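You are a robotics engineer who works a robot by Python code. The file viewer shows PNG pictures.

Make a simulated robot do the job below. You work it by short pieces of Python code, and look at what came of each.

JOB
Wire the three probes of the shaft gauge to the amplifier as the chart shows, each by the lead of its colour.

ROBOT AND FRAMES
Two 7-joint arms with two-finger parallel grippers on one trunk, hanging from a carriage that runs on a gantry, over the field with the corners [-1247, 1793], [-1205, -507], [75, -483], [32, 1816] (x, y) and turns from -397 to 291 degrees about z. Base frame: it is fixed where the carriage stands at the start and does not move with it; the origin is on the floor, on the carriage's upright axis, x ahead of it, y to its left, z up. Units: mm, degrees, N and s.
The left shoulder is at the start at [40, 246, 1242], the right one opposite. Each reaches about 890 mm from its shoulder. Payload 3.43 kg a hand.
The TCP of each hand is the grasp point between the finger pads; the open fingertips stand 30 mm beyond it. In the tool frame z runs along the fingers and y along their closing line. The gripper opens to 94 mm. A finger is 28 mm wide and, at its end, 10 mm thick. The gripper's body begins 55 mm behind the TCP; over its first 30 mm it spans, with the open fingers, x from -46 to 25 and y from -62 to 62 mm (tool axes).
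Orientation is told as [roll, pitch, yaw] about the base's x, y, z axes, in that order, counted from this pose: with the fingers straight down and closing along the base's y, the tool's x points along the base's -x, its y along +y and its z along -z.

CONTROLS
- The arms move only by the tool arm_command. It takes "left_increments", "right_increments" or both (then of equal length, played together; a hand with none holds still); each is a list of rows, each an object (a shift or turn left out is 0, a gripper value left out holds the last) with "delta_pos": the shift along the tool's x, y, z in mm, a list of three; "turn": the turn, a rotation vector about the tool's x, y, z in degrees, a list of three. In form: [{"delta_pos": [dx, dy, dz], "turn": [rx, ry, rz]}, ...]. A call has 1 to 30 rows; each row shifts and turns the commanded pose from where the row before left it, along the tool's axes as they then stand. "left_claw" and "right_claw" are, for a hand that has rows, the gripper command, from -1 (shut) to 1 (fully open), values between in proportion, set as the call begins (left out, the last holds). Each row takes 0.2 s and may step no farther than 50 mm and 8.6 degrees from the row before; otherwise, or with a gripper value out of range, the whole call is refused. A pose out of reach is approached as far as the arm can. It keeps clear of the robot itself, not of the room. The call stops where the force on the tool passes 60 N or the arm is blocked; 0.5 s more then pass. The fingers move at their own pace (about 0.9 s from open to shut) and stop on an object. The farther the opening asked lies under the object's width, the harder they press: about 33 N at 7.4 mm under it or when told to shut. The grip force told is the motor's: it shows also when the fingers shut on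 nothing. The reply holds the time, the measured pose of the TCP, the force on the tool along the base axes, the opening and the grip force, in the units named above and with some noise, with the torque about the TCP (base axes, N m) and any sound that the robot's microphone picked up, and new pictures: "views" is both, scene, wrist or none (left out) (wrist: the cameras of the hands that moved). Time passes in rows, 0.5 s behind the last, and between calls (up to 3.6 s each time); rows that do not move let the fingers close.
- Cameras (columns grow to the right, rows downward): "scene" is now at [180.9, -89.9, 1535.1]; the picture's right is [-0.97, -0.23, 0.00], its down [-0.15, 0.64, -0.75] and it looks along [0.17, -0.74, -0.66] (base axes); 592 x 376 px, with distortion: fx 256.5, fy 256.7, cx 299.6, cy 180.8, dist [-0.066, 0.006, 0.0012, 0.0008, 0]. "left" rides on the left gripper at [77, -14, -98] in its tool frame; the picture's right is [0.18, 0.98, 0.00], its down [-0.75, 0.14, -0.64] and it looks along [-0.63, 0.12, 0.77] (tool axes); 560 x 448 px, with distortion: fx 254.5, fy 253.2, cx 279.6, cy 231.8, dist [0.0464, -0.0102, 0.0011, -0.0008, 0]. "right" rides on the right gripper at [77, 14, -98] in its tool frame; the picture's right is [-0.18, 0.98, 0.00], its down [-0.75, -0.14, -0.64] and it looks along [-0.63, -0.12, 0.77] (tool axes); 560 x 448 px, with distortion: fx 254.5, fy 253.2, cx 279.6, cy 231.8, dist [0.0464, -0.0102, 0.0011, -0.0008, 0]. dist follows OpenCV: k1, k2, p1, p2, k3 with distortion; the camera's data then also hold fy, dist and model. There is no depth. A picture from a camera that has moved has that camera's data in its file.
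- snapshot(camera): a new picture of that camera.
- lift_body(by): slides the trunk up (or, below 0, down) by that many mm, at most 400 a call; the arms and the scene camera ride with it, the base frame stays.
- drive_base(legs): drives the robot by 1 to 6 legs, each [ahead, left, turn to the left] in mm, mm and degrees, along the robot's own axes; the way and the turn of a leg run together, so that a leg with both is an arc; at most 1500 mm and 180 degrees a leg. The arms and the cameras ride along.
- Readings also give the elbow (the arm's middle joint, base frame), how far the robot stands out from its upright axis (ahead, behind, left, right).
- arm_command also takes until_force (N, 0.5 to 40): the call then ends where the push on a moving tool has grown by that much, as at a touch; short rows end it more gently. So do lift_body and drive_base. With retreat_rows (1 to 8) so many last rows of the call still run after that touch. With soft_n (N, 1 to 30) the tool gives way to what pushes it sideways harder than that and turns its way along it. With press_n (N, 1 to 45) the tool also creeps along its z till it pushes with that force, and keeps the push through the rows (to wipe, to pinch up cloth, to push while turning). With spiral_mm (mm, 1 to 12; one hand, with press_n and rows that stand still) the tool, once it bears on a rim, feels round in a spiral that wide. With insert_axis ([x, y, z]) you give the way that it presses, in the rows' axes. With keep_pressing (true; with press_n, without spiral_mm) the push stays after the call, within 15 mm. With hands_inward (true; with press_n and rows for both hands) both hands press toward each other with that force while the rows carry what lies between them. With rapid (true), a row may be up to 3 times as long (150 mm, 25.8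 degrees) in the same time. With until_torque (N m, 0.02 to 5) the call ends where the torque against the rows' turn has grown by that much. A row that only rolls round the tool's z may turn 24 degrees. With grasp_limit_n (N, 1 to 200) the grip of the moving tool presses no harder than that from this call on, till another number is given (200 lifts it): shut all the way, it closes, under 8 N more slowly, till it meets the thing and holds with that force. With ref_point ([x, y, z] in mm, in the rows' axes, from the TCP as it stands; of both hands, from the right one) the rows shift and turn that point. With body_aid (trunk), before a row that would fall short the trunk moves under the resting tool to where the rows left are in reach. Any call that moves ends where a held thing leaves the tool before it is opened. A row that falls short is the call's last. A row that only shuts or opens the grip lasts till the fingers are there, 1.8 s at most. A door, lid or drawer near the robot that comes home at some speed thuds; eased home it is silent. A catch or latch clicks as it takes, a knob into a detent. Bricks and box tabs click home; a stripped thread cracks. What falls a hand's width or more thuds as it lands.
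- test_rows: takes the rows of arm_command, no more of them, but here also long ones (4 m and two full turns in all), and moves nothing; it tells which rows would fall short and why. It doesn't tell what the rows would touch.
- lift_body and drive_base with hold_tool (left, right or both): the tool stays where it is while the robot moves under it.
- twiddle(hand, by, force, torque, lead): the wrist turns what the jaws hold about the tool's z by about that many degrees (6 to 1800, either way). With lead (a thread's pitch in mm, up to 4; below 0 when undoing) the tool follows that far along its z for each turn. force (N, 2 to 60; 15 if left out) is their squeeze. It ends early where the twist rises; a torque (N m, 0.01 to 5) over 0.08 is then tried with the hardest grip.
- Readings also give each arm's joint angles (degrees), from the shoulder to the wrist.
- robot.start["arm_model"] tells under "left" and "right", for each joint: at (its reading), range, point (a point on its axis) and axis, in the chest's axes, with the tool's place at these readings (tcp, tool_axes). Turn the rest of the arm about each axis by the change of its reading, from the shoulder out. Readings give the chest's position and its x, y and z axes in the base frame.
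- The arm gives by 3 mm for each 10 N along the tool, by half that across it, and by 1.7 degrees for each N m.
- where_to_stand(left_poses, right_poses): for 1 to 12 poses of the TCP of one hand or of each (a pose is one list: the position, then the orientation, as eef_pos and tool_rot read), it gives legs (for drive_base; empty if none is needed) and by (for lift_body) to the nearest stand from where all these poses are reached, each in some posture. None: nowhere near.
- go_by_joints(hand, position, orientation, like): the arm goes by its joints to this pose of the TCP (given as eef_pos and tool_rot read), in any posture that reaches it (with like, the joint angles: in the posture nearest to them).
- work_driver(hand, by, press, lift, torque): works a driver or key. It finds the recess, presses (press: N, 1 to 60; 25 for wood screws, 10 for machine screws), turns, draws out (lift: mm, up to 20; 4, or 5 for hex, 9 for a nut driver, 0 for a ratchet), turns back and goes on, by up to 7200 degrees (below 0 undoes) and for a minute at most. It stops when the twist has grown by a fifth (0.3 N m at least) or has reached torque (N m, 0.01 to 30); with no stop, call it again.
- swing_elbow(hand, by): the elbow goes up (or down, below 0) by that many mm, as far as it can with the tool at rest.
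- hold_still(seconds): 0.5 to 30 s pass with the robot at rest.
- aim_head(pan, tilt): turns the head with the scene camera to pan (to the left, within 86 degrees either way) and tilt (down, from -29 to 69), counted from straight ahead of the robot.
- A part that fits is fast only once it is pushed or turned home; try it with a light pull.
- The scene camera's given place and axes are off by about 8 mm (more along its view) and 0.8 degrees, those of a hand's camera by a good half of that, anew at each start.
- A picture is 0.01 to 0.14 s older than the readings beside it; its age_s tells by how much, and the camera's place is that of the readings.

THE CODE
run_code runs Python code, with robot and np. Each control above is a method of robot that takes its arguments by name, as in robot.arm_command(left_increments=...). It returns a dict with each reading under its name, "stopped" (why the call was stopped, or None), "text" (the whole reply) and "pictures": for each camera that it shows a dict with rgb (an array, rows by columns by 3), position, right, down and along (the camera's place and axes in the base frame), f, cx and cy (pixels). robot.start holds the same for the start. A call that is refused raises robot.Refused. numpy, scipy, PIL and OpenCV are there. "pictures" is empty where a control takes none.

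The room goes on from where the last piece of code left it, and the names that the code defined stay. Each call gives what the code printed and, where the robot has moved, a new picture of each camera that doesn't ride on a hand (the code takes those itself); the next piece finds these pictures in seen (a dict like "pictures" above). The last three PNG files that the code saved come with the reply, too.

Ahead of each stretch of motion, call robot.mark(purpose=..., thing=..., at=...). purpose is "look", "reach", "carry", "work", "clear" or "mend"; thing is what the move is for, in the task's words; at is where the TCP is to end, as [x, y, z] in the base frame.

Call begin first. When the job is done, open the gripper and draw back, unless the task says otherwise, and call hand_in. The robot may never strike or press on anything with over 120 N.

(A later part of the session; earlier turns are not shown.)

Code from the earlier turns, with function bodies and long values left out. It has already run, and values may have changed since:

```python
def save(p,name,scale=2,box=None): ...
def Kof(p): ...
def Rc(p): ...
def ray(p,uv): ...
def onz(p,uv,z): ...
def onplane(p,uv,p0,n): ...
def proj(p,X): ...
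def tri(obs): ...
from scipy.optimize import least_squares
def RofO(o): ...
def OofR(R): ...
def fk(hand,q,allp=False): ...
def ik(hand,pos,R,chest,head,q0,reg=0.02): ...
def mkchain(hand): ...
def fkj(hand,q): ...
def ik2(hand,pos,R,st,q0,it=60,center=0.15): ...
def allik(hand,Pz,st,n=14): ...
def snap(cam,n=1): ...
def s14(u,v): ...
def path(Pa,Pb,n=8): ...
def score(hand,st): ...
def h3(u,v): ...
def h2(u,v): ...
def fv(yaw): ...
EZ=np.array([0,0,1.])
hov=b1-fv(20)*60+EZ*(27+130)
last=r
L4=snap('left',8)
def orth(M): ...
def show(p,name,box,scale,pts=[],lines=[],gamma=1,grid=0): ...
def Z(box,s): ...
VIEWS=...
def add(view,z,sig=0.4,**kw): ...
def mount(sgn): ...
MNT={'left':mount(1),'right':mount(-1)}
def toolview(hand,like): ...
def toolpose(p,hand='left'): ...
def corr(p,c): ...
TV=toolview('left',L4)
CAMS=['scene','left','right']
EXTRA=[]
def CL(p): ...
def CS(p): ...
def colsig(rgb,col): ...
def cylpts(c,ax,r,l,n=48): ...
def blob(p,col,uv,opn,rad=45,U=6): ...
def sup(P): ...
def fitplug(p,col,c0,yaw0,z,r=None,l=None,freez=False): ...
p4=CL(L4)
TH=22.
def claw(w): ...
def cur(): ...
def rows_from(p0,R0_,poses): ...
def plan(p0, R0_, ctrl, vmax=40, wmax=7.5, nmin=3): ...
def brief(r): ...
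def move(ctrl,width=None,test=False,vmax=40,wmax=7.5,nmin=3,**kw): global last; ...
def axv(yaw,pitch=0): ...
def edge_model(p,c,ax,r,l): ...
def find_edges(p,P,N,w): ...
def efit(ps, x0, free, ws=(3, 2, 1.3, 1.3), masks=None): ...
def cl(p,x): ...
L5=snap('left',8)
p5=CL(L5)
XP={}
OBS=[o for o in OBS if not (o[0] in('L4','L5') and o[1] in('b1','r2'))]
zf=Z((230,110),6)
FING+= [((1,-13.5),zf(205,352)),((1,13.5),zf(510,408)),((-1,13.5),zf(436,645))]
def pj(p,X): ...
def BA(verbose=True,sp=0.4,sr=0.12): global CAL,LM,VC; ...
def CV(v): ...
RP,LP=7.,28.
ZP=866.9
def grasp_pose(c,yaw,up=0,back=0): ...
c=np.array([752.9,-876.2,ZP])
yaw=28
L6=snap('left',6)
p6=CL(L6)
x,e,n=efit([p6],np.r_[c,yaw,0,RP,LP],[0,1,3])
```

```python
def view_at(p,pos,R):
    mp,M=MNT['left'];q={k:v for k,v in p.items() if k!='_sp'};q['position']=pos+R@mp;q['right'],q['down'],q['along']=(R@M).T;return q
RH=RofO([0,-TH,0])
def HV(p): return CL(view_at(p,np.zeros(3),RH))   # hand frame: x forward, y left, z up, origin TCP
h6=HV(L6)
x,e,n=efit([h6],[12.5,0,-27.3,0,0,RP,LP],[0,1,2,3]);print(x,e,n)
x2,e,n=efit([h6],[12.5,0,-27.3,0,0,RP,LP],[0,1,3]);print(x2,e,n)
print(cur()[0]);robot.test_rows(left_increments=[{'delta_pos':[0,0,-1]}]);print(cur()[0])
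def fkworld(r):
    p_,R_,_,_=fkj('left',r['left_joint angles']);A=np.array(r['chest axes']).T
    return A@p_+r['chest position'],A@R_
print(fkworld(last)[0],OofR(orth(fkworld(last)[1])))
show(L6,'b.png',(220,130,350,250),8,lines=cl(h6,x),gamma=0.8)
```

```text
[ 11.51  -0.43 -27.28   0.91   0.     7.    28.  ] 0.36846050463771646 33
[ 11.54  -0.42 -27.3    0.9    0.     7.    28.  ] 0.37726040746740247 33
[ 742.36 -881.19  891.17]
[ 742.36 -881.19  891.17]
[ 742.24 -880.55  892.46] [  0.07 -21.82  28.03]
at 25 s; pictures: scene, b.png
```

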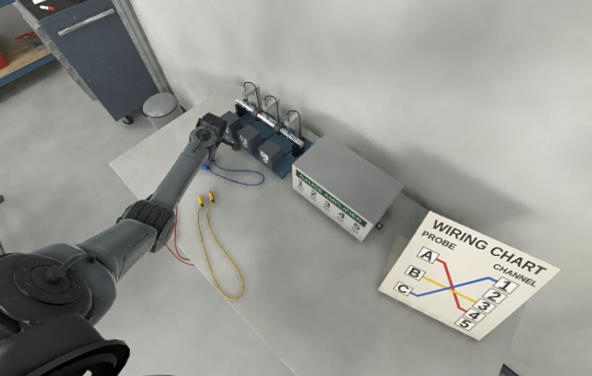

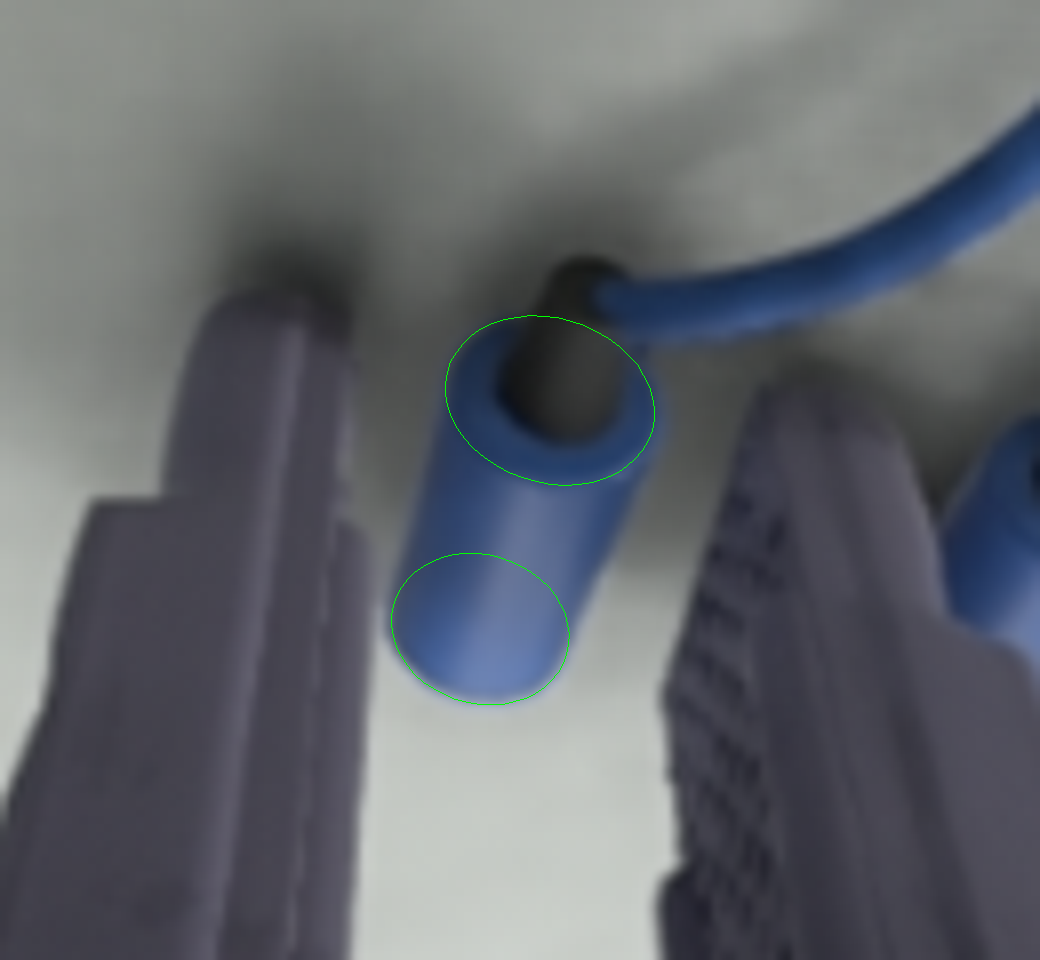

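```python
EST=[np.array([742.3,-881.2,893.3]),RofO([-0.05,-21.85,28.05])]
LOG=[]
def update(r,pred=None,gain=0.6):
    global EST
    pc,Rc_=cur();pr_=np.array(r['left_eef_pos']);Rr=RofO(r['left_tool_rot']);pf,Rf=fkworld(r)
    pm=(pc+pr_)/2;Rm=orth(Rc_+Rr)
    LOG.append(dict(pc=pc,pr=pr_,pf=pf,pred=None if pred is None else pred[0]))
    if pred is None: EST=[pm,Rm]
    else: EST=[pred[0]+gain*(pm-pred[0]),orth(pred[1]+gain*(Rm-pred[1]))]
    print('  est',EST[0],OofR(EST[1]),'| cam',pc-EST[0],'read',pr_-EST[0],'fk',pf-EST[0],'pred',None if pred is None else pred[0]-EST[0])
def move(ctrl,width=None,test=False,vmax=40,wmax=7.5,nmin=3,pre=0,post=0,**kw):
    global last
    p0,R0_=EST;poses=plan(p0,R0_,ctrl,vmax,wmax,nmin)
    rows=[{'delta_pos':[0,0,0]}]*pre+rows_from(p0,R0_,poses)+[{'delta_pos':[0,0,0]}]*post
    if test:
        t=robot.test_rows(left_increments=rows);print(len(rows),t['text']);return 'every row is in reach' in t['text']
    if width is not None: kw['left_claw']=claw(width)
    last=robot.arm_command(left_increments=rows,**kw);brief(last)
    far=np.linalg.norm(poses[-1][0]-p0)>60;off=np.linalg.norm(poses[-1][0]-last['left_eef_pos'])>3.5
    update(last,None if (last['stopped'] or off) else poses[-1],0.8 if far else 0.5);return last
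robot.mark(purpose='reach',thing='first plug of the blue lead',at=(EST[0]-fv(28)).tolist())
r=move([np.r_[EST[0]-fv(28)*1.0,OofR(EST[1])]],width=0,nmin=1,post=2)
L7=snap('left',6);h7=HV(L7)
x,e,n=efit([h7],[12.3,0,-27.3,0,0,RP,LP],[0,1,2]);print(x,e,n)
show(L7,'b.png',(220,130,350,250),8,lines=cl(h7,x),gamma=0.7)
```

```text
t 26.5 stop None pos [740.6, -881.0, 893.7] rot [-0.1, -21.8, 28.1] F [0.5, 0.2, -0.2] T [-0.02, -0.01, 0.0] w 12.9 32.7 q [16.3, 30.3, 18.2, 57.3, -0.4, -84.0, 90.3] elb [490.9, -611.2, 1135.4] chest 1401.0 ["left joints allow a turn about the tool's z of: [360.0, -240.0]"]
  est [ 741.17 -881.64  893.22] [ -0.04 -21.83  28.04] | cam [ 0.07 -0.57 -0.65] read [-0.57  0.64  0.48] fk [ 0.88 -0.05 -0.14] pred [ 0.25 -0.03  0.08]
[ 17.17   1.45 -30.44   0.     0.     7.    28.  ] 0.46535481539949536 27
at 27 s; pictures: scene, b.png
```

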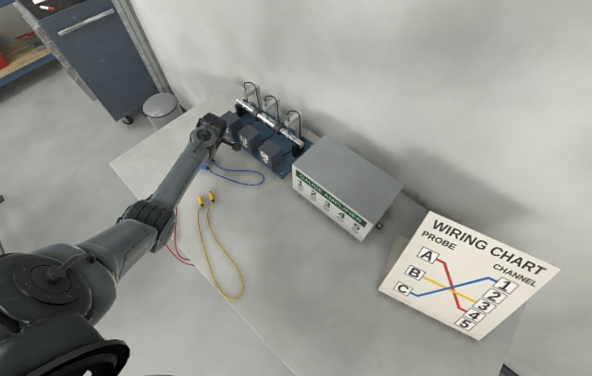

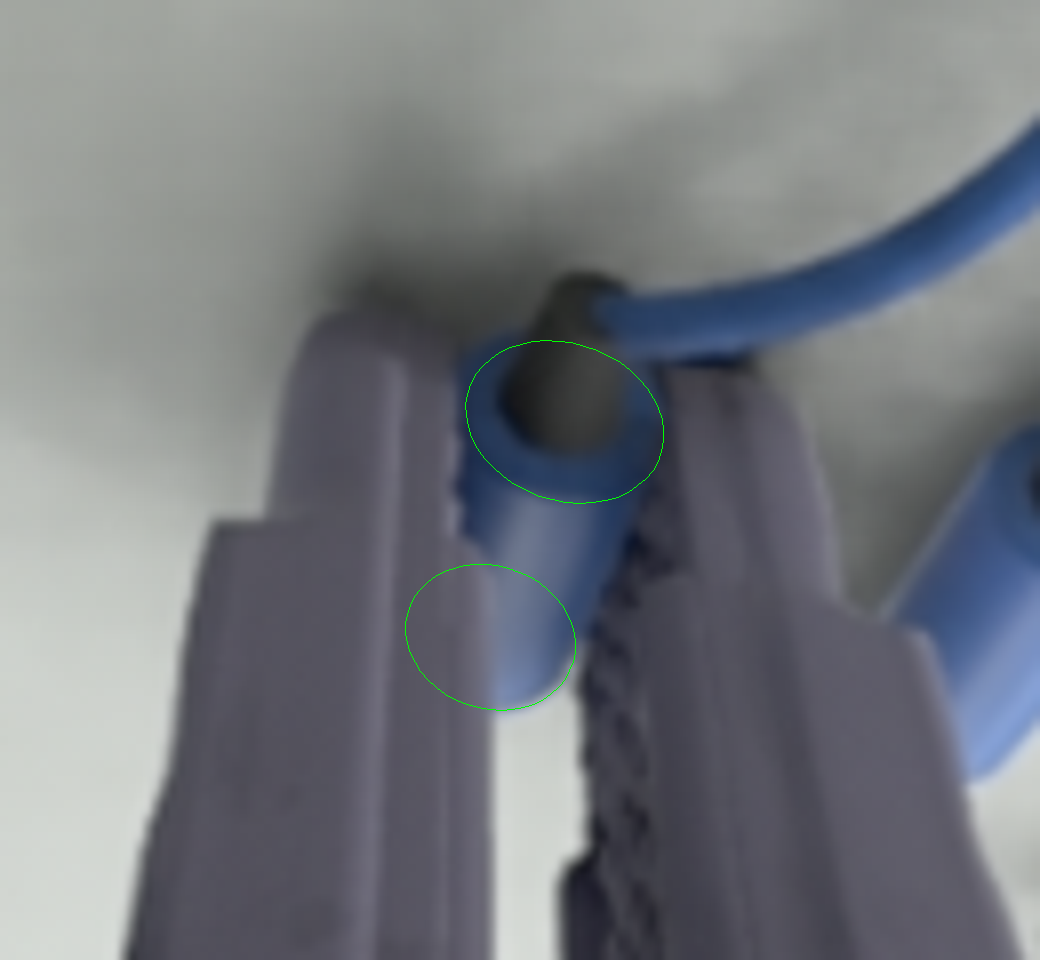

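```python
HP=np.array([12.4,0,-27.3])   # plug centre in the hand frame
def ins_pose(S,yaw,gap,side=0,up=0):
    f=fv(yaw);l=fv(yaw+90)
    return np.r_[S-(HP[0]+14+10+gap)*f+(side-HP[1])*l+(up-HP[2])*EZ,0,-TH,yaw]
YG=-88.5;YA=-89.0
W1=ins_pose(LM['sC'],YG,42,side=42,up=8);print(W1)
p0=EST[0]
ctrl=[np.r_[p0+[0,0,50],0,-TH,22],np.r_[670,-880,955,0,-TH,-70],W1]
if move(ctrl,test=True):
    robot.mark(purpose='carry',thing='blue lead, first plug, to probe C',at=ins_pose(LM['sC'],YG,-10)[:3].tolist())
    r=move(ctrl)
    L8=view_at(snap('left',6),*EST);save(L8,'a.png',2.5);print(proj(CL(L8),[LM['sC'],LM['sB']]))
```

```text
[ 605.51 -925.21  939.55    0.    -22.    -88.5 ]
20 every row is in reach
t 30.9 stop None pos [605.8, -925.3, 939.4] rot [0.2, -21.9, -88.8] F [0.3, -0.2, -0.6] T [-0.02, 0.0, 0.03] w 12.9 33.2 q [12.5, 16.4, 45.6, 79.9, -73.8, -71.6, 29.0] elb [428.4, -597.0, 1097.0] chest 1401.0 ["left joints allow a turn about the tool's z of: [250.0, -360.0]"]
  est [ 605.53 -925.2   939.36] [  0.17 -21.91 -88.69] | cam [-0.26  0.1  -0.14] read [ 0.27 -0.1   0.04] fk [ 0.92 -0.16 -0.34] pred [-0.02 -0.01  0.19]
[[216.83 227.51]
 [347.58 245.81]]
at 31 s; pictures: scene, a.png
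```

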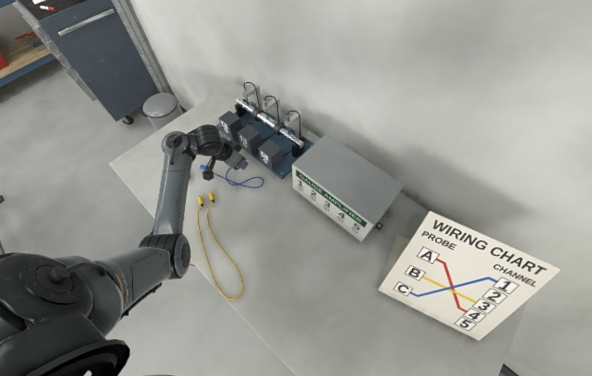

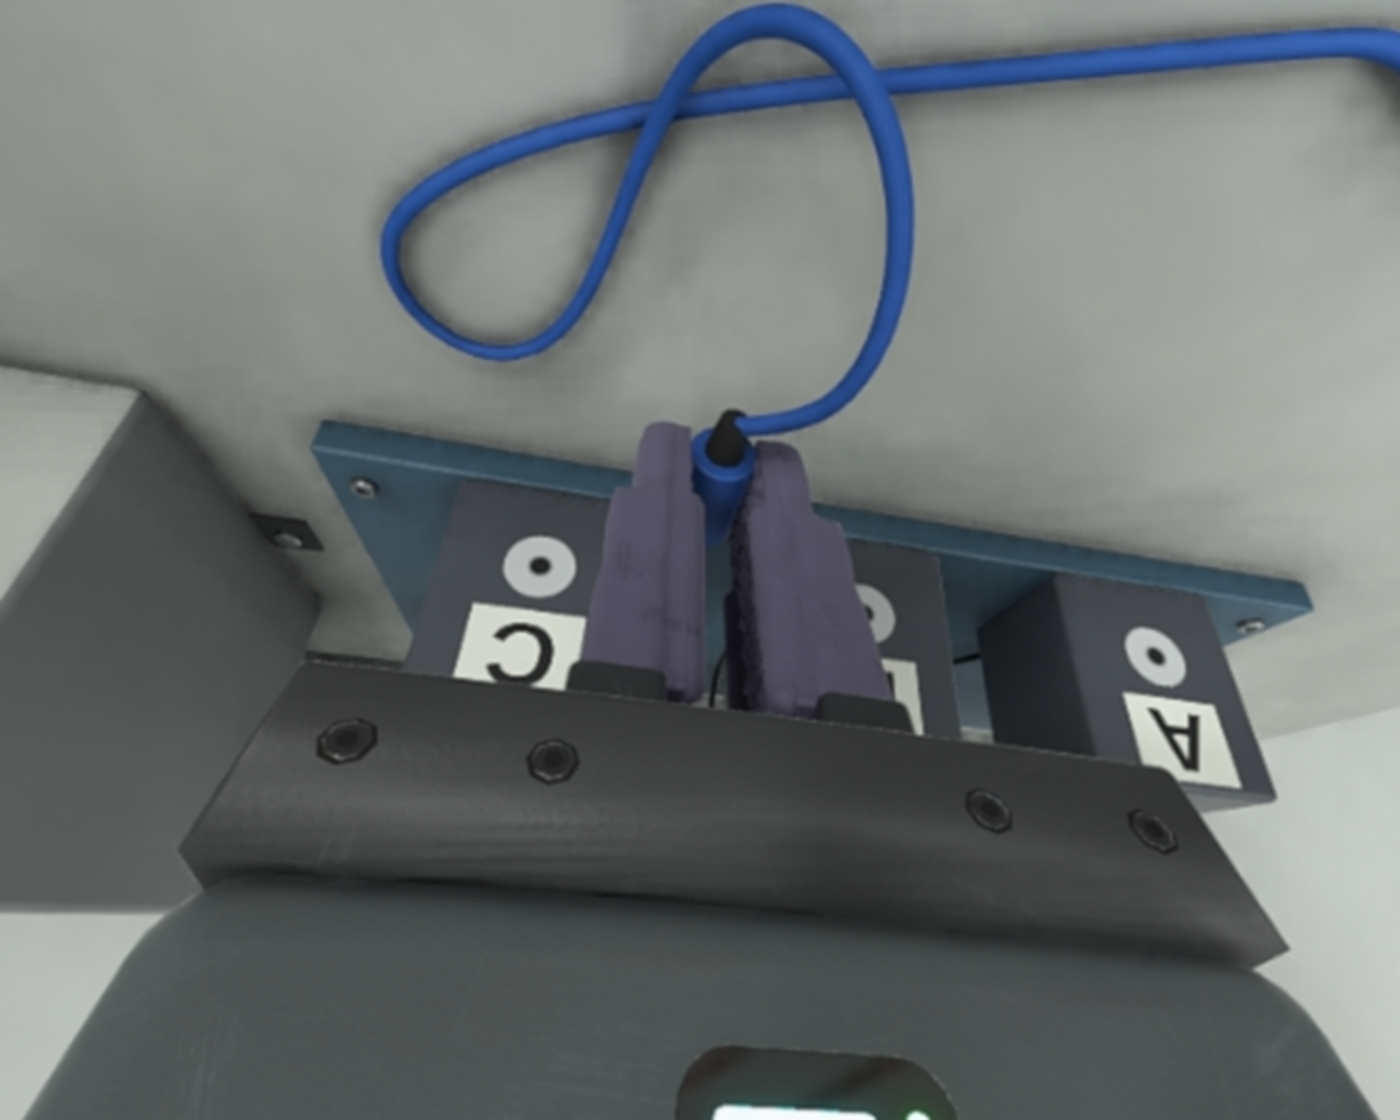

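```python
def ring_model(p,c,yaw,r,n=48):
    t=np.linspace(0,2*np.pi,n,endpoint=False);u=fv(yaw+90)
    pt=lambda t:c+r*(np.outer(np.cos(t),u)+np.outer(np.sin(t),EZ))
    P=pj(p,pt(t));T=pj(p,pt(t+.01))-P;T/=np.linalg.norm(T,axis=1)[:,None];return P,np.c_[-T[:,1],T[:,0]]
def rfit(p,c,yaw,r,mode='r',ws=(3.5,2,1.2,1.2),keep=None):
    # x: side, up, depth, r
    x=np.array([0,0,0,r],float);free={'r':[0,1,3],'d':[0,1,2],'n':[0,1]}[mode]
    C=lambda x:c+x[0]*fv(yaw+90)+x[1]*EZ+x[2]*fv(yaw)
    for w in ws:
        P,N=ring_model(p,C(x),yaw,x[3]);Q,ok=find_edges(p,P,N,w)
        if keep is not None: ok&=keep(P)
        def f(y):
            z=x.copy();z[free]=y;return (((ring_model(p,C(z),yaw,z[3])[0]-Q)*N).sum(1))[ok]
        s=least_squares(f,x[free],loss='soft_l1',f_scale=0.2);x[free]=s.x
    return C(x),x[3],np.sqrt(np.mean(s.fun**2)),len(s.fun)
def rl(p,c,yaw,r): P=ring_model(p,c,yaw,r)[0];return np.r_[P,P[:1]]
p8=CL(L8);VIEWS['L8']=(L8,'left');ls=[]
OBS=[o for o in OBS if o[0]!='L8']
for k,keep in (('sC',None),('sA',None),('sB',lambda P:P[:,0]>343.5+(P[:,1]-235)*0.27+2)):
    c_,r_,e,n=rfit(p8,LM[k],YG,11.5,'r' if k!='sB' else 'n',keep=keep);print(k,c_,r_,e,n);ls.append(rl(p8,c_,YG,r_))
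    OBS.append(('L8',k,pj(p8,c_)[0],0.2 if k!='sB' else 0.5))
    if k!='sB': print('  hole',*rfit(p8,c_,YG,3.3,ws=(1.5,1)))
add('L8',Z((0,0),2.5),sig=0.6,ampFL=(141,389),scr=(364,489),baseTL=(1314,611))
# the straddling picture, with the filtered pose
L6v=view_at(L6,np.array([742.2,-881.2,893.3]),RofO([-0.05,-21.83,28.05]));VIEWS['L6']=(L6v,'left')
OBS=[o for o in OBS if o[0]!='L6']+[('L6','b1',pj(h6,np.array([11.51,-0.43,-27.28]))[0],0.3)]
s=BA(sp=0.6,sr=0.12)
h8=HV(L8);mk=np.ones(34,bool)
P,N=edge_model(h8,HP,fv(0),RP,LP);mk=P[:,0]>np.where(P[:,1]>196,283,279)
print(efit([h8],np.r_[HP,0,0,RP,LP],[1,2],masks=[mk]))
print(efit([HV(L6)],[11.5,0,-27.3,0,0,RP,LP],[0,1,2,3]))
show(L8,'a.png',(190,150,380,270),8,lines=ls+cl(h8,np.r_[HP,0,0,RP,LP]),gamma=0.7)
```

```text
sC [  564.36 -1004.72   903.  ] 11.103847052954645 0.08662060817590615 48
  hole [  564.41 -1004.71   902.98] 3.131987206992727 0.019935201802270562 48
sA [ 780.29 -998.5   904.35] 11.020582405058688 0.11938985299334033 48
  hole [ 780.58 -998.49  904.29] 3.1019341571105064 0.05692687875750527 48
sB [  672.34 -1001.66   903.69] 11.5 0.14650588011984966 20
rms 0.5015147298850094 max 2.0624754108287737 pad half 13.619011232017401
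{'scene': array([ 3.04,  2.73, 15.41, -0.86,  0.36, -0.87]), 'left': array([-4.08, -0.81,  0.88, -0.3 ,  0.41, -0.34]), 'right': array([-0.62,  2.63,  0.91, -0.32, -0.01,  0.23])} [0.44 0.47 0.54 0.17 0.15 0.12]
ampFL [  433.26 -1008.59   860.78] [0.85 1.03 1.04]
ampFR [  138.28 -1013.6    863.21] [1.11 2.32 3.28]
ampTL [  434.44 -1009.49  1006.63] [1.18 1.53 1.75]
ampTR [  138.14 -1013.88  1008.98] [1.04 2.19 2.83]
b1 [ 752.22 -876.67  866.4 ] [0.71 0.55 0.75]
b2 [ 735.27 -843.47  866.44] [0.74 0.68 0.78]
baseTL [ 862.64 -999.04  872.91] [1.93 0.87 1.24]
bolt [  126.37 -1104.2    853.74] [ 1.8   8.27 14.61]
r1 [ 772.45 -751.01  866.34] [0.88 1.02 0.78]
r1boot [ 750.11 -741.91  868.91] [1.44 2.41 1.71]
r2 [ 750.22 -783.19  866.44] [0.71 0.86 0.76]
r2boot [ 728.62 -772.66  868.6 ] [1.15 1.97 1.61]
s1 [  397.34 -1008.66   903.25] [1.01 1.3  1.63]
s2 [  341.42 -1009.52   903.24] [0.91 1.29 1.63]
s3 [  285.48 -1010.44   903.25] [0.88 1.35 1.63]
s4 [  229.59 -1011.39   903.25] [0.89 1.44 1.63]
s5 [  173.72 -1012.35   903.25] [0.99 1.61 1.63]
sA [ 784.06 -999.25  904.08] [1.14 0.68 0.8 ]
sB [  674.41 -1002.     904.07] [0.85 0.7  0.8 ]
sC [  565.07 -1004.59   904.06] [0.73 0.9  0.8 ]
scr [  499.73 -1021.92   875.34] [0.84 1.02 1.06]
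y1 [ 629.81 -752.31  866.37] [1.11 1.01 0.8 ]
y2 [ 615.54 -788.55  866.39] [1.32 1.33 0.8 ]
S0 [ 0.08  0.06  0.01 -0.02  0.03  0.01]
S1 [ 0.03  0.06 -0.03 -0.05  0.02  0.02]
S4 [-0.08 -0.09  0.07  0.05 -0.04 -0.05]
R0 [ 0.04 -0.03  0.07  0.    0.04  0.04]
R1 [-0.06  0.13 -0.05 -0.03 -0.04 -0.02]
L3 [ 0.15 -0.06 -0.08 -0.02  0.11 -0.07]
L4 [ 0.02 -0.8  -1.24  0.13 -0.11  0.1 ]
L5 [-0.   -0.21  0.19  0.01  0.05  0.04]
L8 [ 0.59  0.35 -0.74 -0.04  0.1  -0.09]
L6 [-0.19  0.05  0.01 -0.   -0.02 -0.  ]
(array([ 12.4 ,   1.03, -27.05,   0.  ,   0.  ,   7.  ,  28.  ]), np.float64(0.6572024825053859), 16)
(array([ 10.15,  -0.53, -26.35,   0.73,   0.  ,   7.  ,  28.  ]), np.float64(0.4181506239544498), 34)
at 31 s; pictures: a.png
```

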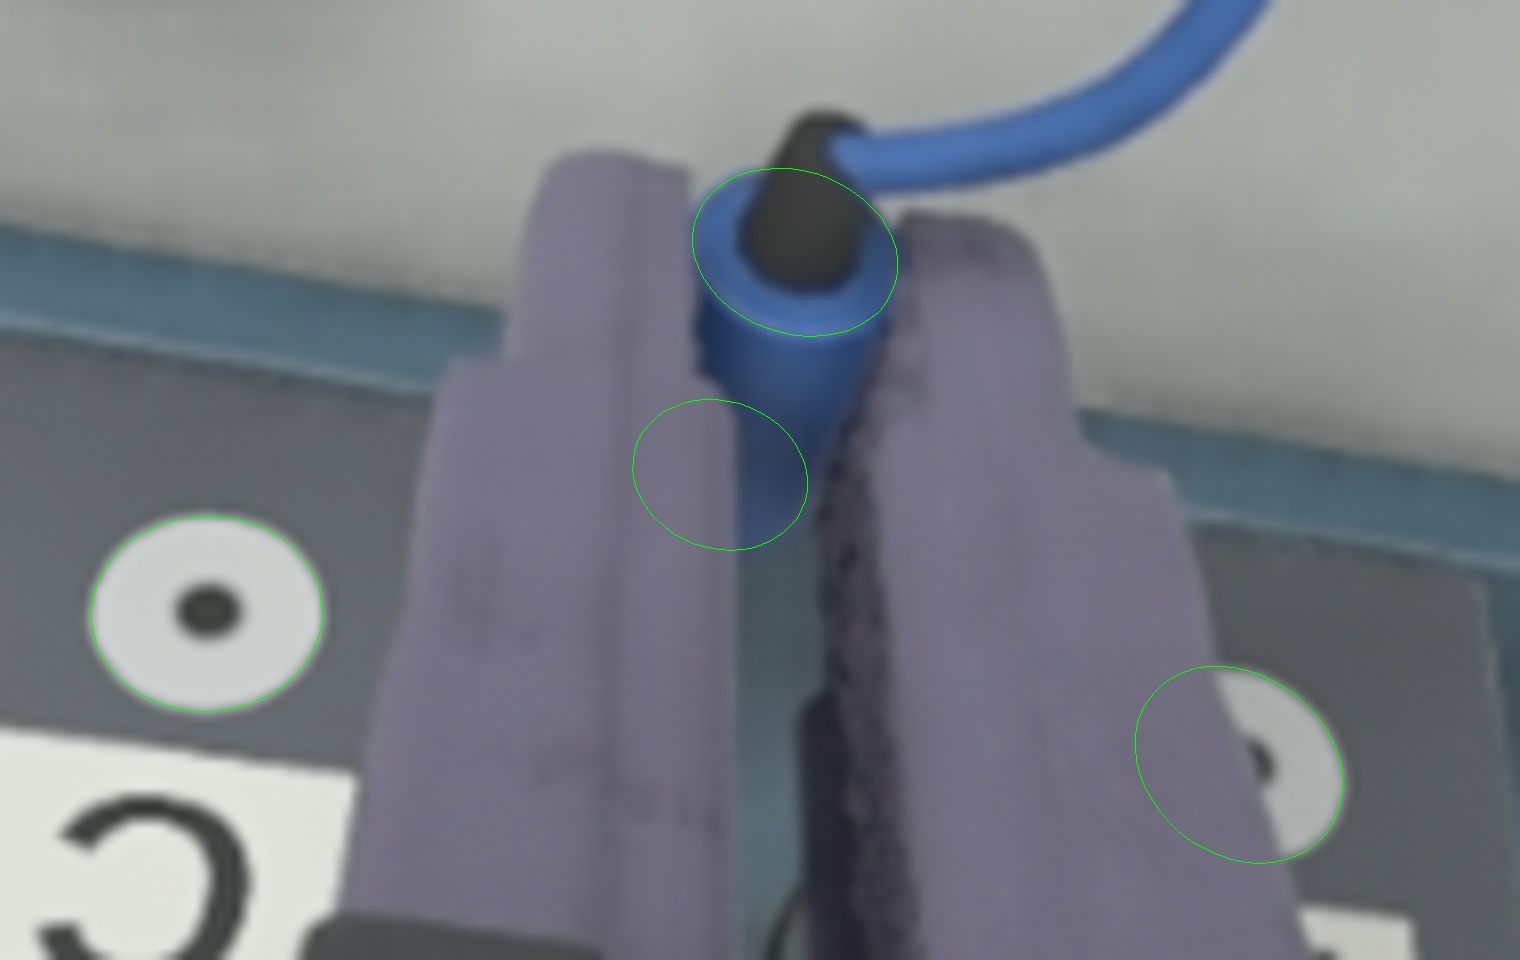

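```python
HP=np.array([12.0,0,-26.9])
S=LM['sC'].copy()
r=move([ins_pose(S,YG,24,side=3,up=1),ins_pose(S,YG,5)],vmax=25)
L9=view_at(snap('left',8),*EST);p9=CL(L9)
show(L9,'a.png',(240,150,340,260),10,lines=[rl(p9,S,YG,11),rl(p9,S,YG,3.1)]+cl(HV(L9),np.r_[HP,0,0,RP,LP]),gamma=0.7);save(L9,'b.png',2)
```

```text
t 32.4 stop None pos [563.8, -965.0, 932.6] rot [0.2, -21.9, -88.7] F [0.4, 0.4, 0.0] T [0.0, -0.02, 0.0] w 12.9 32.6 q [13.1, 15.3, 35.9, 79.6, -63.2, -70.9, 27.9] elb [416.7, -600.8, 1092.9] chest 1401.0 ["left joints allow a turn about the tool's z of: [260.0, -360.0]"]
  est [ 563.52 -964.6   931.34] [  0.11 -21.95 -88.6 ] | cam [-1.25 -1.6  -0.52] read [ 0.28 -0.4   1.26] fk [ 0.17 -0.95 -0.05] pred [ 0.48  1.   -0.37]
at 32 s; pictures: scene, a.png, b.png
```

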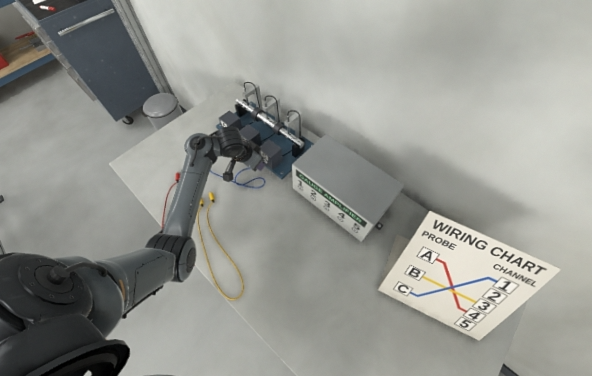

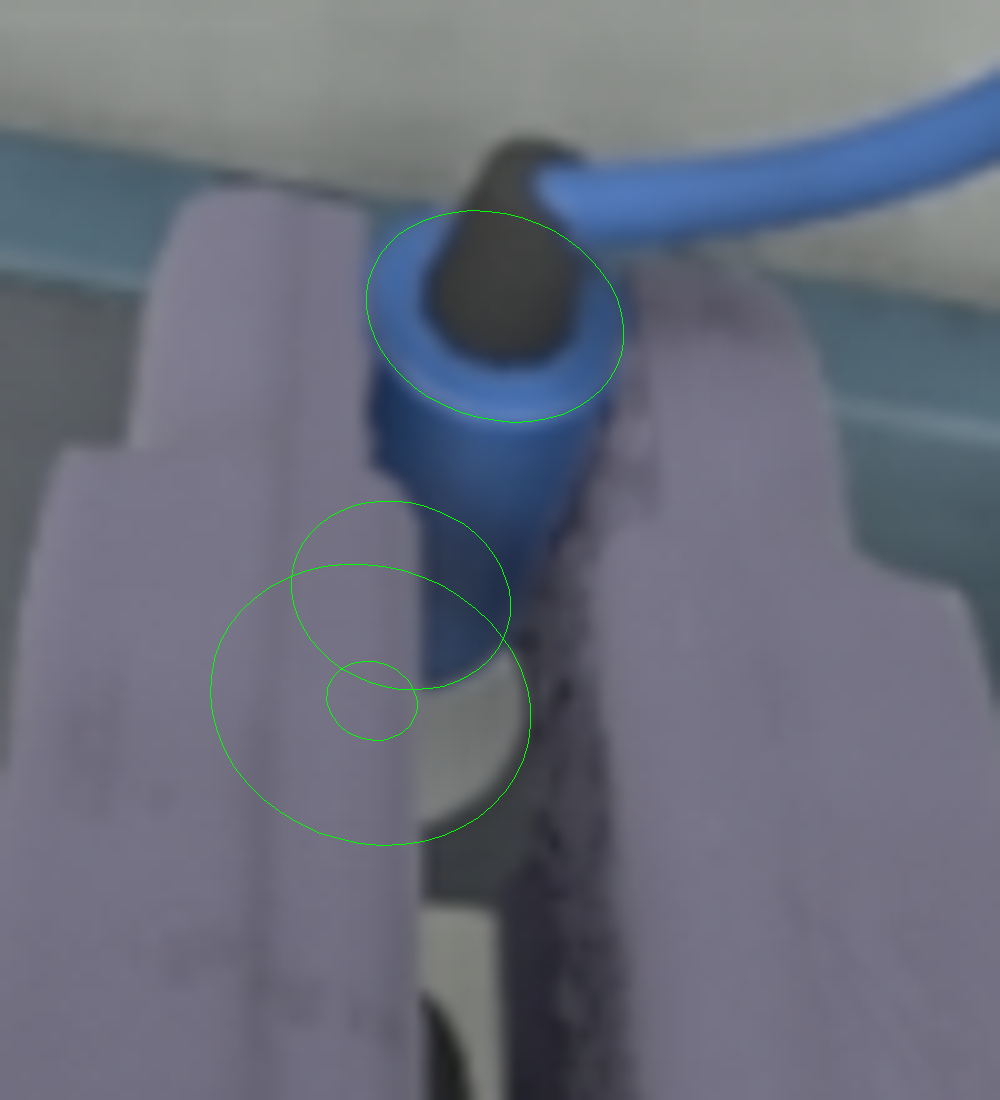

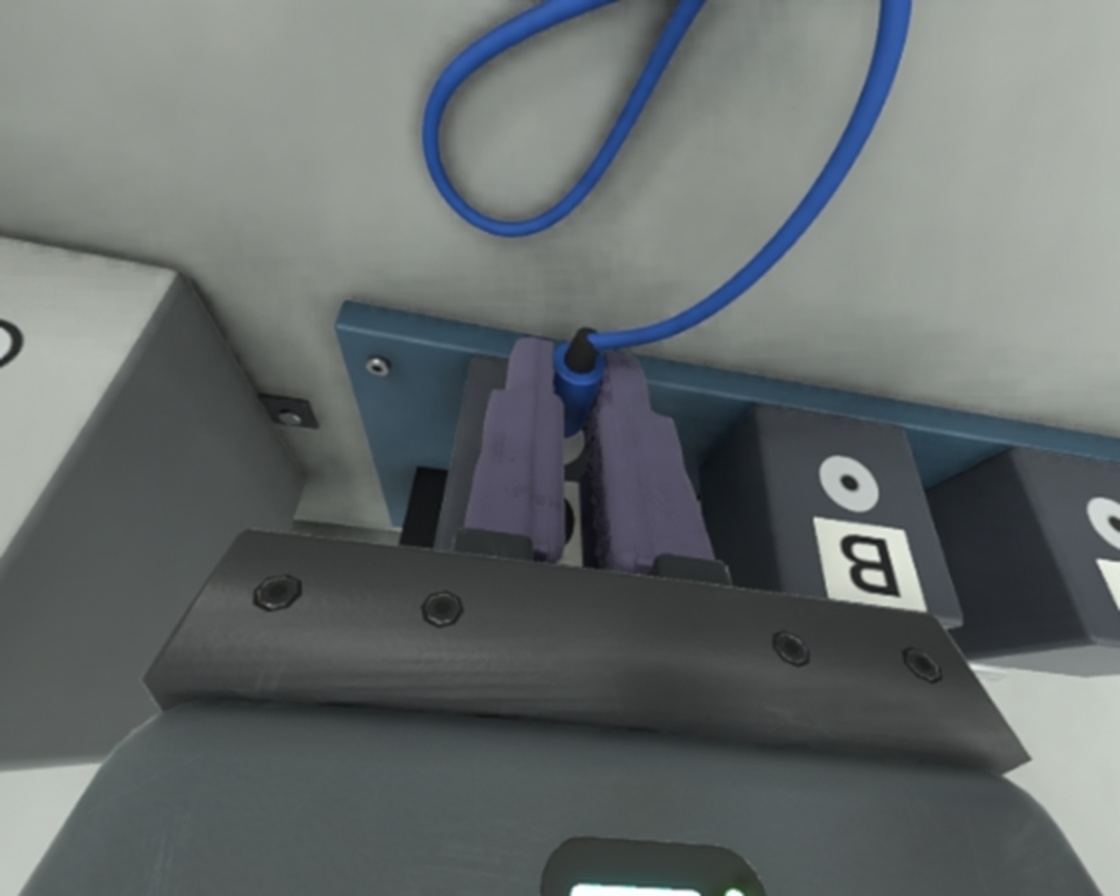

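```python
VIEWS['L9']=(L9,'left');OBS=[o for o in OBS if o[0]!='L9' and not(o[0]=='L8' and o[1]=='sB')]
c_,r_,e,n=rfit(p9,LM['sB'],YG,11.05,'d');print('B',c_,e,n);OBS.append(('L9','sB',pj(p9,c_)[0],0.2))
karc=lambda P:(P[:,0]>283)&(P[:,1]>217.5)
c_,r_,e,n=rfit(p9,S,YG,11.05,'n',keep=karc,ws=(2.5,1.2,1.2));print('C',c_,e,n);OBS.append(('L9','sC',pj(p9,c_)[0],0.4))
add('L9',Z((0,0),2),sig=0.6,ampFL=(179,270),scr=(378,367))
s=BA(verbose=('sA','sB','sC','s1','b1'),sp=0.6)
def rel(v,X):
    # landmark in the level hand frame, as this picture sees it
    q=CV(v);h=HV(VIEWS[v][0]);return Rc(h)@(Rc(q).T@(X-q['position']))+h['position']
print('socket in hand frame',rel('L9',LM['sC']),'plug',rel('L6',LM['b1']))
```

```text
B [  672.64 -1000.97   903.81] 0.0832719218507483 48
C [  564.42 -1004.61   902.9 ] 0.08604455620074655 9
rms 0.49958620548854543 max 2.234536689902723 pad half 13.642065997156378
{'scene': array([ 3.11,  2.87, 15.29, -0.88,  0.36, -0.84]), 'left': array([-4.12, -0.73,  0.69, -0.28,  0.42, -0.3 ]), 'right': array([-0.55,  2.56,  0.91, -0.32,  0.  ,  0.27])} [0.44 0.46 0.5  0.16 0.14 0.11]
b1 [ 752.14 -876.68  866.26] [0.65 0.51 0.72]
s1 [  397.21 -1008.54   902.81] [0.94 1.26 1.55]
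sA [ 784.26 -999.53  903.73] [1.01 0.64 0.68]
sB [  674.44 -1002.08   903.72] [0.72 0.64 0.68]
sC [  564.88 -1004.43   903.71] [0.55 0.82 0.68]
L8 [ 0.44  0.11 -0.55 -0.02  0.1  -0.07]
L6 [-0.16 -0.06 -0.    0.01 -0.02 -0.  ]
L9 [ 0.28  0.44 -0.27 -0.05  0.06 -0.02]
socket in hand frame [ 39.91  -0.18 -28.19] plug [ 10.98  -0.45 -26.96]
at 32 s; pictures: none, as the robot has not moved
```

```python
def hrel(d,yaw=None):
    o=OofR(EST[1]);yaw=o[2] if yaw is None else yaw
    return np.r_[EST[0]+d[0]*fv(yaw)+d[1]*fv(yaw+90)+d[2]*EZ,o]
robot.mark(purpose='work',thing='blue plug into the socket of probe C',at=hrel([14,-0.1,-1.2])[:3].tolist())
pre=EST[0].copy()
r=move([hrel([1.5,-0.1,-1.2]),hrel([4,-0.1,-1.2]),hrel([16,-0.1,-1.2])],vmax=2,until_force=8)
print('travel',(EST[0]-pre)@fv(YG))
L10=view_at(snap('left',6),*EST);p10=CL(L10)
show(L10,'a.png',(240,150,340,260),8,lines=[rl(p10,LM['sC'],YG,11)]+cl(HV(L10),np.r_[HP,0,0,RP,LP]),gamma=0.7)
print('B seen at',rfit(p10,LM['sB'],YG,11.05,'d')[0]-LM['sB'], 'before',rfit(CL(L9),LM['sB'],YG,11.05,'d')[0]-LM['sB'])
```

```text
t 34.6 stop stopped in row 9 (left hand): the force on the tool changed by as much as was asked; the commanded pose now lies on the row's line, as far along as the tool got pos [563.5, -974.3, 930.9] rot [0.2, -21.9, -88.7] F [-0.2, 0.6, 0.9] T [-0.04, 0.0, -0.01] w 12.9 32.8 q [13.8, 16.2, 34.2, 78.0, -61.0, -70.0, 27.1] elb [422.1, -605.7, 1095.5] chest 1400.9 ["left joints allow a turn about the tool's z of: [260.0, -360.0]", "stopped in row 9 (left hand): the force on the tool changed by as much as was asked; the commanded pose now lies on the row's line, as far along as the tool got"]
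  est [ 562.96 -974.3   930.12] [  0.19 -21.9  -88.65] | cam [-0.54 -0.   -0.78] read [0.54 0.   0.78] fk [ 1.26 -0.22 -0.05] pred None
travel 9.68124047099318
B seen at [-1.96 -0.22  0.69] before [-1.82  1.27  0.25]
at 35 s; pictures: scene, a.png
```

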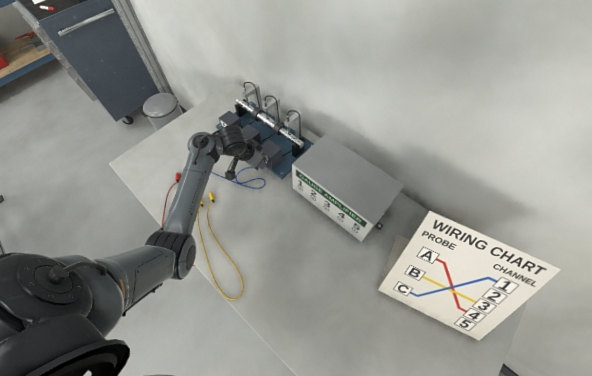

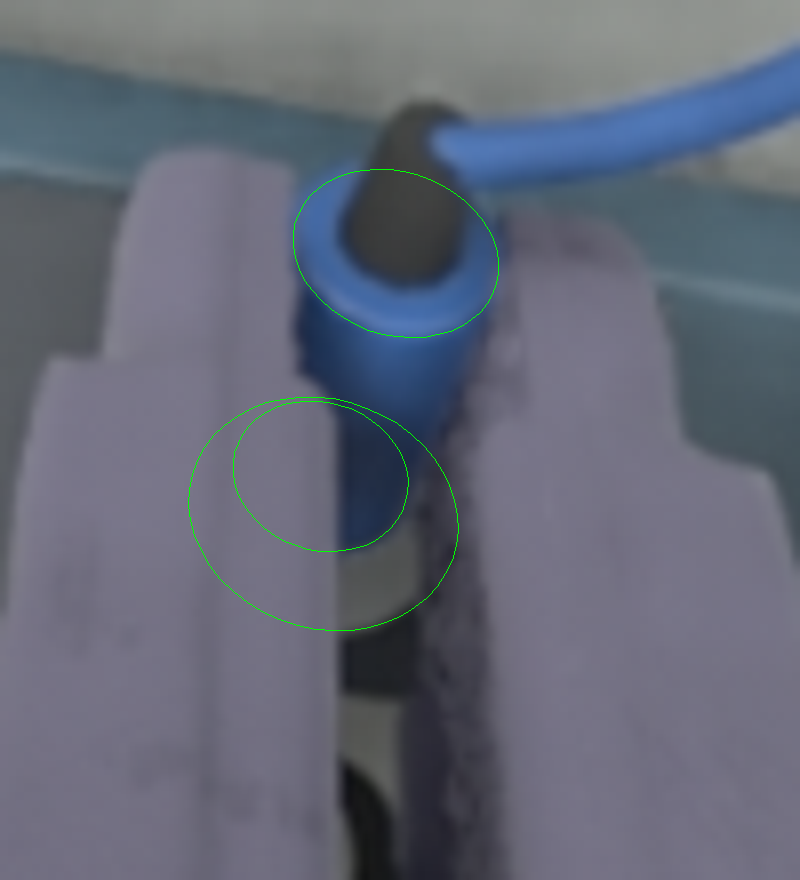

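```python
AX=[-np.cos(np.radians(TH)),0,np.sin(np.radians(TH))]
def press(n=20,rows=6,**kw):
    global last
    last=robot.arm_command(left_increments=[{'delta_pos':[0,0,0]}]*rows,press_n=n,insert_axis=AX,**kw);brief(last);update(last);return last
def look(name,S,yaw,ref=None,n=6):
    Lx=view_at(snap('left',n),*EST);p=CL(Lx)
    show(Lx,name,(240,150,340,260),8,lines=[rl(p,S,yaw,11)]+cl(HV(Lx),np.r_[HP,0,0,RP,LP]),gamma=0.7)
    print('  face ahead of TCP',(S-EST[0])@fv(yaw))
    if ref is not None: print('  ref seen at',rfit(p,LM[ref],yaw,11.05,'d')[0]-LM[ref])
    return Lx
r=press(20)
print('travel',(EST[0]-pre)@fv(YG))
L11=look('a.png',LM['sC'],YG,'sB')
```

```text
t 36.0 stop None pos [563.7, -979.9, 930.3] rot [0.3, -20.9, -88.9] F [-3.6, 16.7, 8.3] T [0.26, 0.06, -0.07] w 12.9 33.0 q [15.5, 16.9, 33.0, 75.8, -60.1, -70.5, 26.7] elb [427.5, -615.7, 1102.0] chest 1401.2 ["left joints allow a turn about the tool's z of: [260.0, -350.0]", 'heard: snap']
  est [ 563.73 -980.01  929.48] [  0.2  -20.96 -88.89] | cam [ 0.03 -0.11 -0.82] read [-0.03  0.11  0.82] fk [ 0.95 -0.4   0.6 ] pred None
travel 15.408490348092926
  face ahead of TCP 24.439695888303998
  ref seen at [-1.65  0.35  0.09]
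at 36 s; pictures: scene, a.png
```

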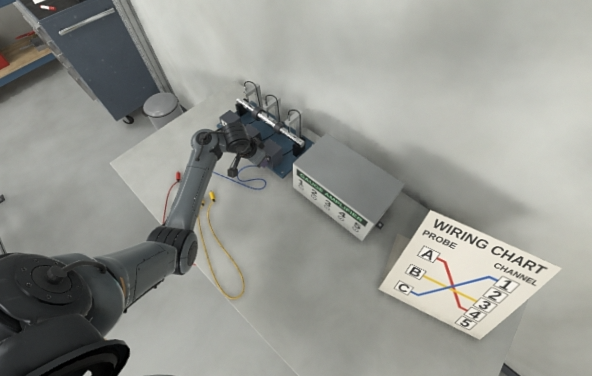

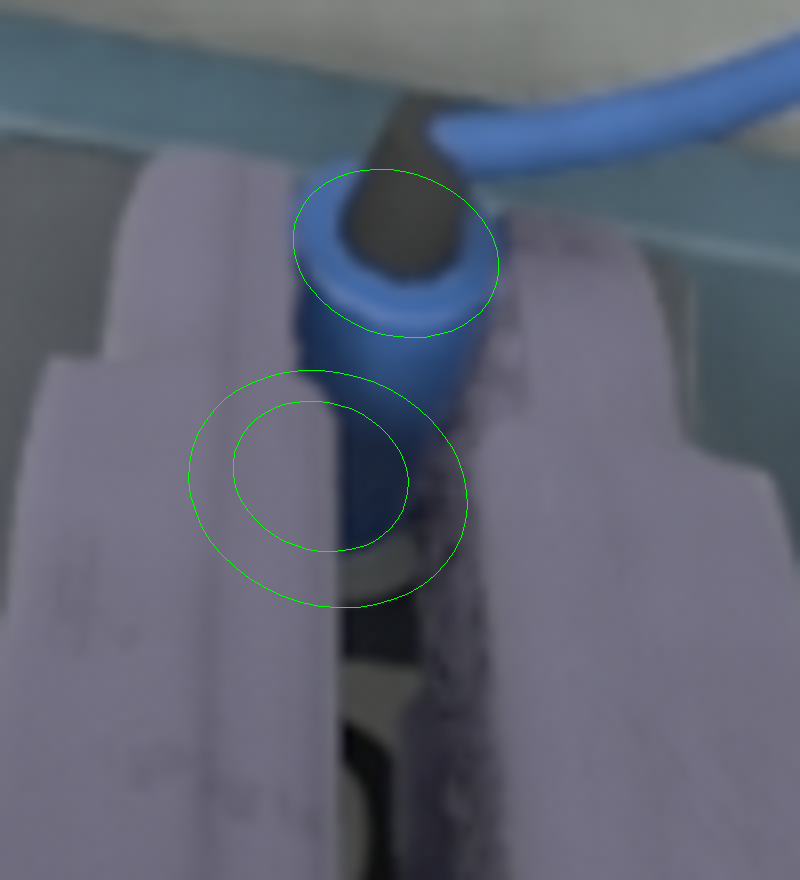

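```python
def nudge(d,post=2,**kw):
    global last
    v=(RH.T@np.array(d,float)).tolist()
    last=robot.arm_command(left_increments=[{'delta_pos':v}]+[{'delta_pos':[0,0,0]}]*post,**kw);brief(last);update(last);return last
robot.mark(purpose='work',thing='light pull on the blue plug in probe C',at=hrel([-1,0,0])[:3].tolist())
r=nudge([-1.5,0,0]);print(r['text'])
```

```text
t 36.7 stop None pos [563.6, -979.8, 930.3] rot [0.3, -21.1, -88.8] F [-1.8, 13.8, 6.2] T [0.23, 0.06, -0.05] w 12.9 33.4 q [15.2, 16.8, 33.0, 76.1, -60.0, -70.5, 26.7] elb [423.1, -612.2, 1100.9] chest 1400.6 ["left joints allow a turn about the tool's z of: [260.0, -350.0]"]
  est [ 563.75 -980.02  930.1 ] [  0.28 -21.14 -88.79] | cam [ 0.15 -0.22 -0.2 ] read [-0.15  0.22  0.2 ] fk [ 0.77  1.6  -1.16] pred None
t: 36.7
left_eef_pos: [563.6, -979.8, 930.3]
left_tool_rot: [0.3, -21.1, -88.8]
left_force: [-1.8, 13.8, 6.2]
left_mean force: [-2.23, 12.84, 5.58]
left_torque: [0.23, 0.06, -0.05]
left_grip_width: 12.9
left_finger_force: 33.4
left_joint angles: [15.2, 16.8, 33.0, 76.1, -60.0, -70.5, 26.7]
left_elbow: [423.1, -612.2, 1100.9]
right_eef_pos: [-461.5, -810.9, 1350.5]
right_tool_rot: [-0.1, 0.1, -89.7]
right_force: [0.5, 0.4, -0.2]
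right_mean force: [0.33, 0.02, 0.16]
right_torque: [0.01, 0.01, -0.02]
right_grip_width: 94.0
right_finger_force: 0.1
right_joint angles: [6.0, 127.5, -1.4, 106.2, -83.7, 37.2, 105.8]
right_elbow: [-452.0, -517.1, 1607.2]
left joints allow a turn about the tool's z of: [260.0, -350.0]
trunk travel left (down, up): [-555.0, 226.0]
robot x, y, heading: [62.0, -465.9, -89.7]
stands out: [541.0, 94.0, 584.0, 593.0]
chest position: [63.7, -462.6, 1400.6]
chest axes: [[0.0046, -1.0, -0.0016], [1.0, 0.0046, 0.0001], [0.0, -0.0016, 1.0]]
head pan, tilt: [41.9, 58.0]
at 37 s; pictures: scene
```

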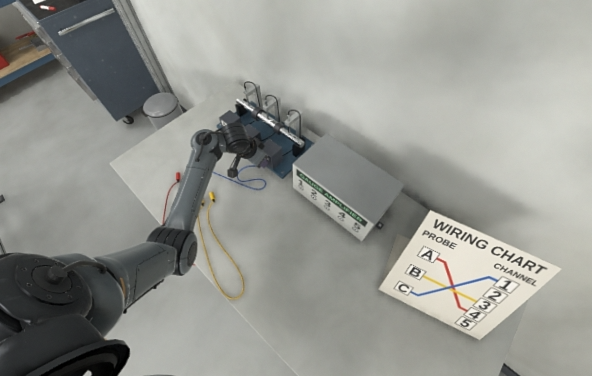

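```python
def nudge(d,n=1,post=3,**kw):
    global last
    v=(RH.T@np.array(d,float)/n).tolist()
    last=robot.arm_command(left_increments=[{'delta_pos':v}]*n+[{'delta_pos':[0,0,0]}]*post,**kw);brief(last);print('  mean F',last.get('left_mean force'),'chest',last['chest position']);update(last);return last
r=nudge([-6,0,0.3],n=3)
L12=look('a.png',LM['sC'],YG,'sB')
```

```text
t 38.0 stop None pos [563.6, -979.5, 930.0] rot [0.0, -21.7, -88.5] F [1.6, 0.7, 0.2] T [0.09, -0.06, 0.05] w 12.9 32.7 q [14.6, 16.6, 33.3, 76.7, -60.0, -69.8, 26.8] elb [422.1, -608.1, 1099.2] chest 1402.8 ["left joints allow a turn about the tool's z of: [260.0, -350.0]"]
  mean F [0.85, 1.49, -0.1] chest [63.0, -465.2, 1402.8]
  est [ 563.46 -979.82  929.59] [  0.02 -21.77 -88.52] | cam [-0.14 -0.32 -0.41] read [0.14 0.32 0.41] fk [-0.19 -0.15  1.58] pred None
  face ahead of TCP 24.642021313861168
  ref seen at [-1.93  0.31  0.59]
at 38 s; pictures: scene, a.png
```

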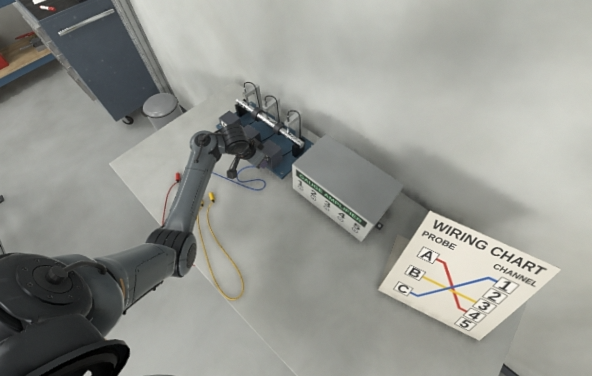

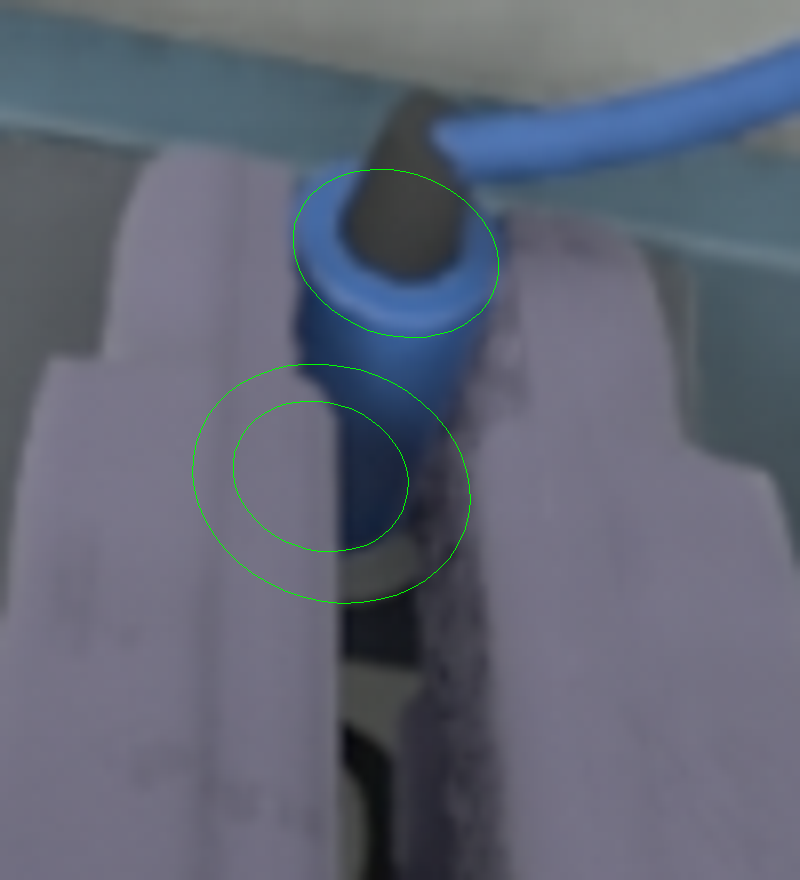

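```python
r=nudge([-2.7,0,0],n=2)
L13=look('a.png',LM['sC'],YG,'sB')
def ringpx(Lx,k,yaw): p=CL(Lx);return pj(p,rfit(p,LM[k],yaw,11.05,'d')[0])[0]
print([ringpx(x,'sB',YG) for x in (L10,L11,L12,L13)])
S5=snap('scene',4);show(S5,'b.png',(150,100,330,230),7)
```

```text
t 39.1 stop None pos [563.5, -978.8, 930.8] rot [-0.1, -22.2, -88.5] F [1.3, -5.0, -2.7] T [-0.02, 0.0, 0.02] w 12.9 32.7 q [14.2, 16.6, 33.6, 77.1, -60.0, -69.3, 26.8] elb [421.0, -608.7, 1096.7] chest 1401.7 ["left joints allow a turn about the tool's z of: [260.0, -350.0]"]
  mean F [1.16, -6.04, -2.67] chest [62.4, -465.5, 1401.7]
  est [ 563.57 -978.98  929.91] [ -0.05 -22.22 -88.5 ] | cam [ 0.07 -0.18 -0.89] read [-0.07  0.18  0.89] fk [ 0.42 -0.37  0.8 ] pred None
  face ahead of TCP 25.479013091071966
  ref seen at [-1.77  0.78  1.12]
[array([433.44, 238.11]), array([440.08, 234.51]), array([439.61, 235.29]), array([439.58, 235.62])]
at 39 s; pictures: scene, a.png, b.png
```

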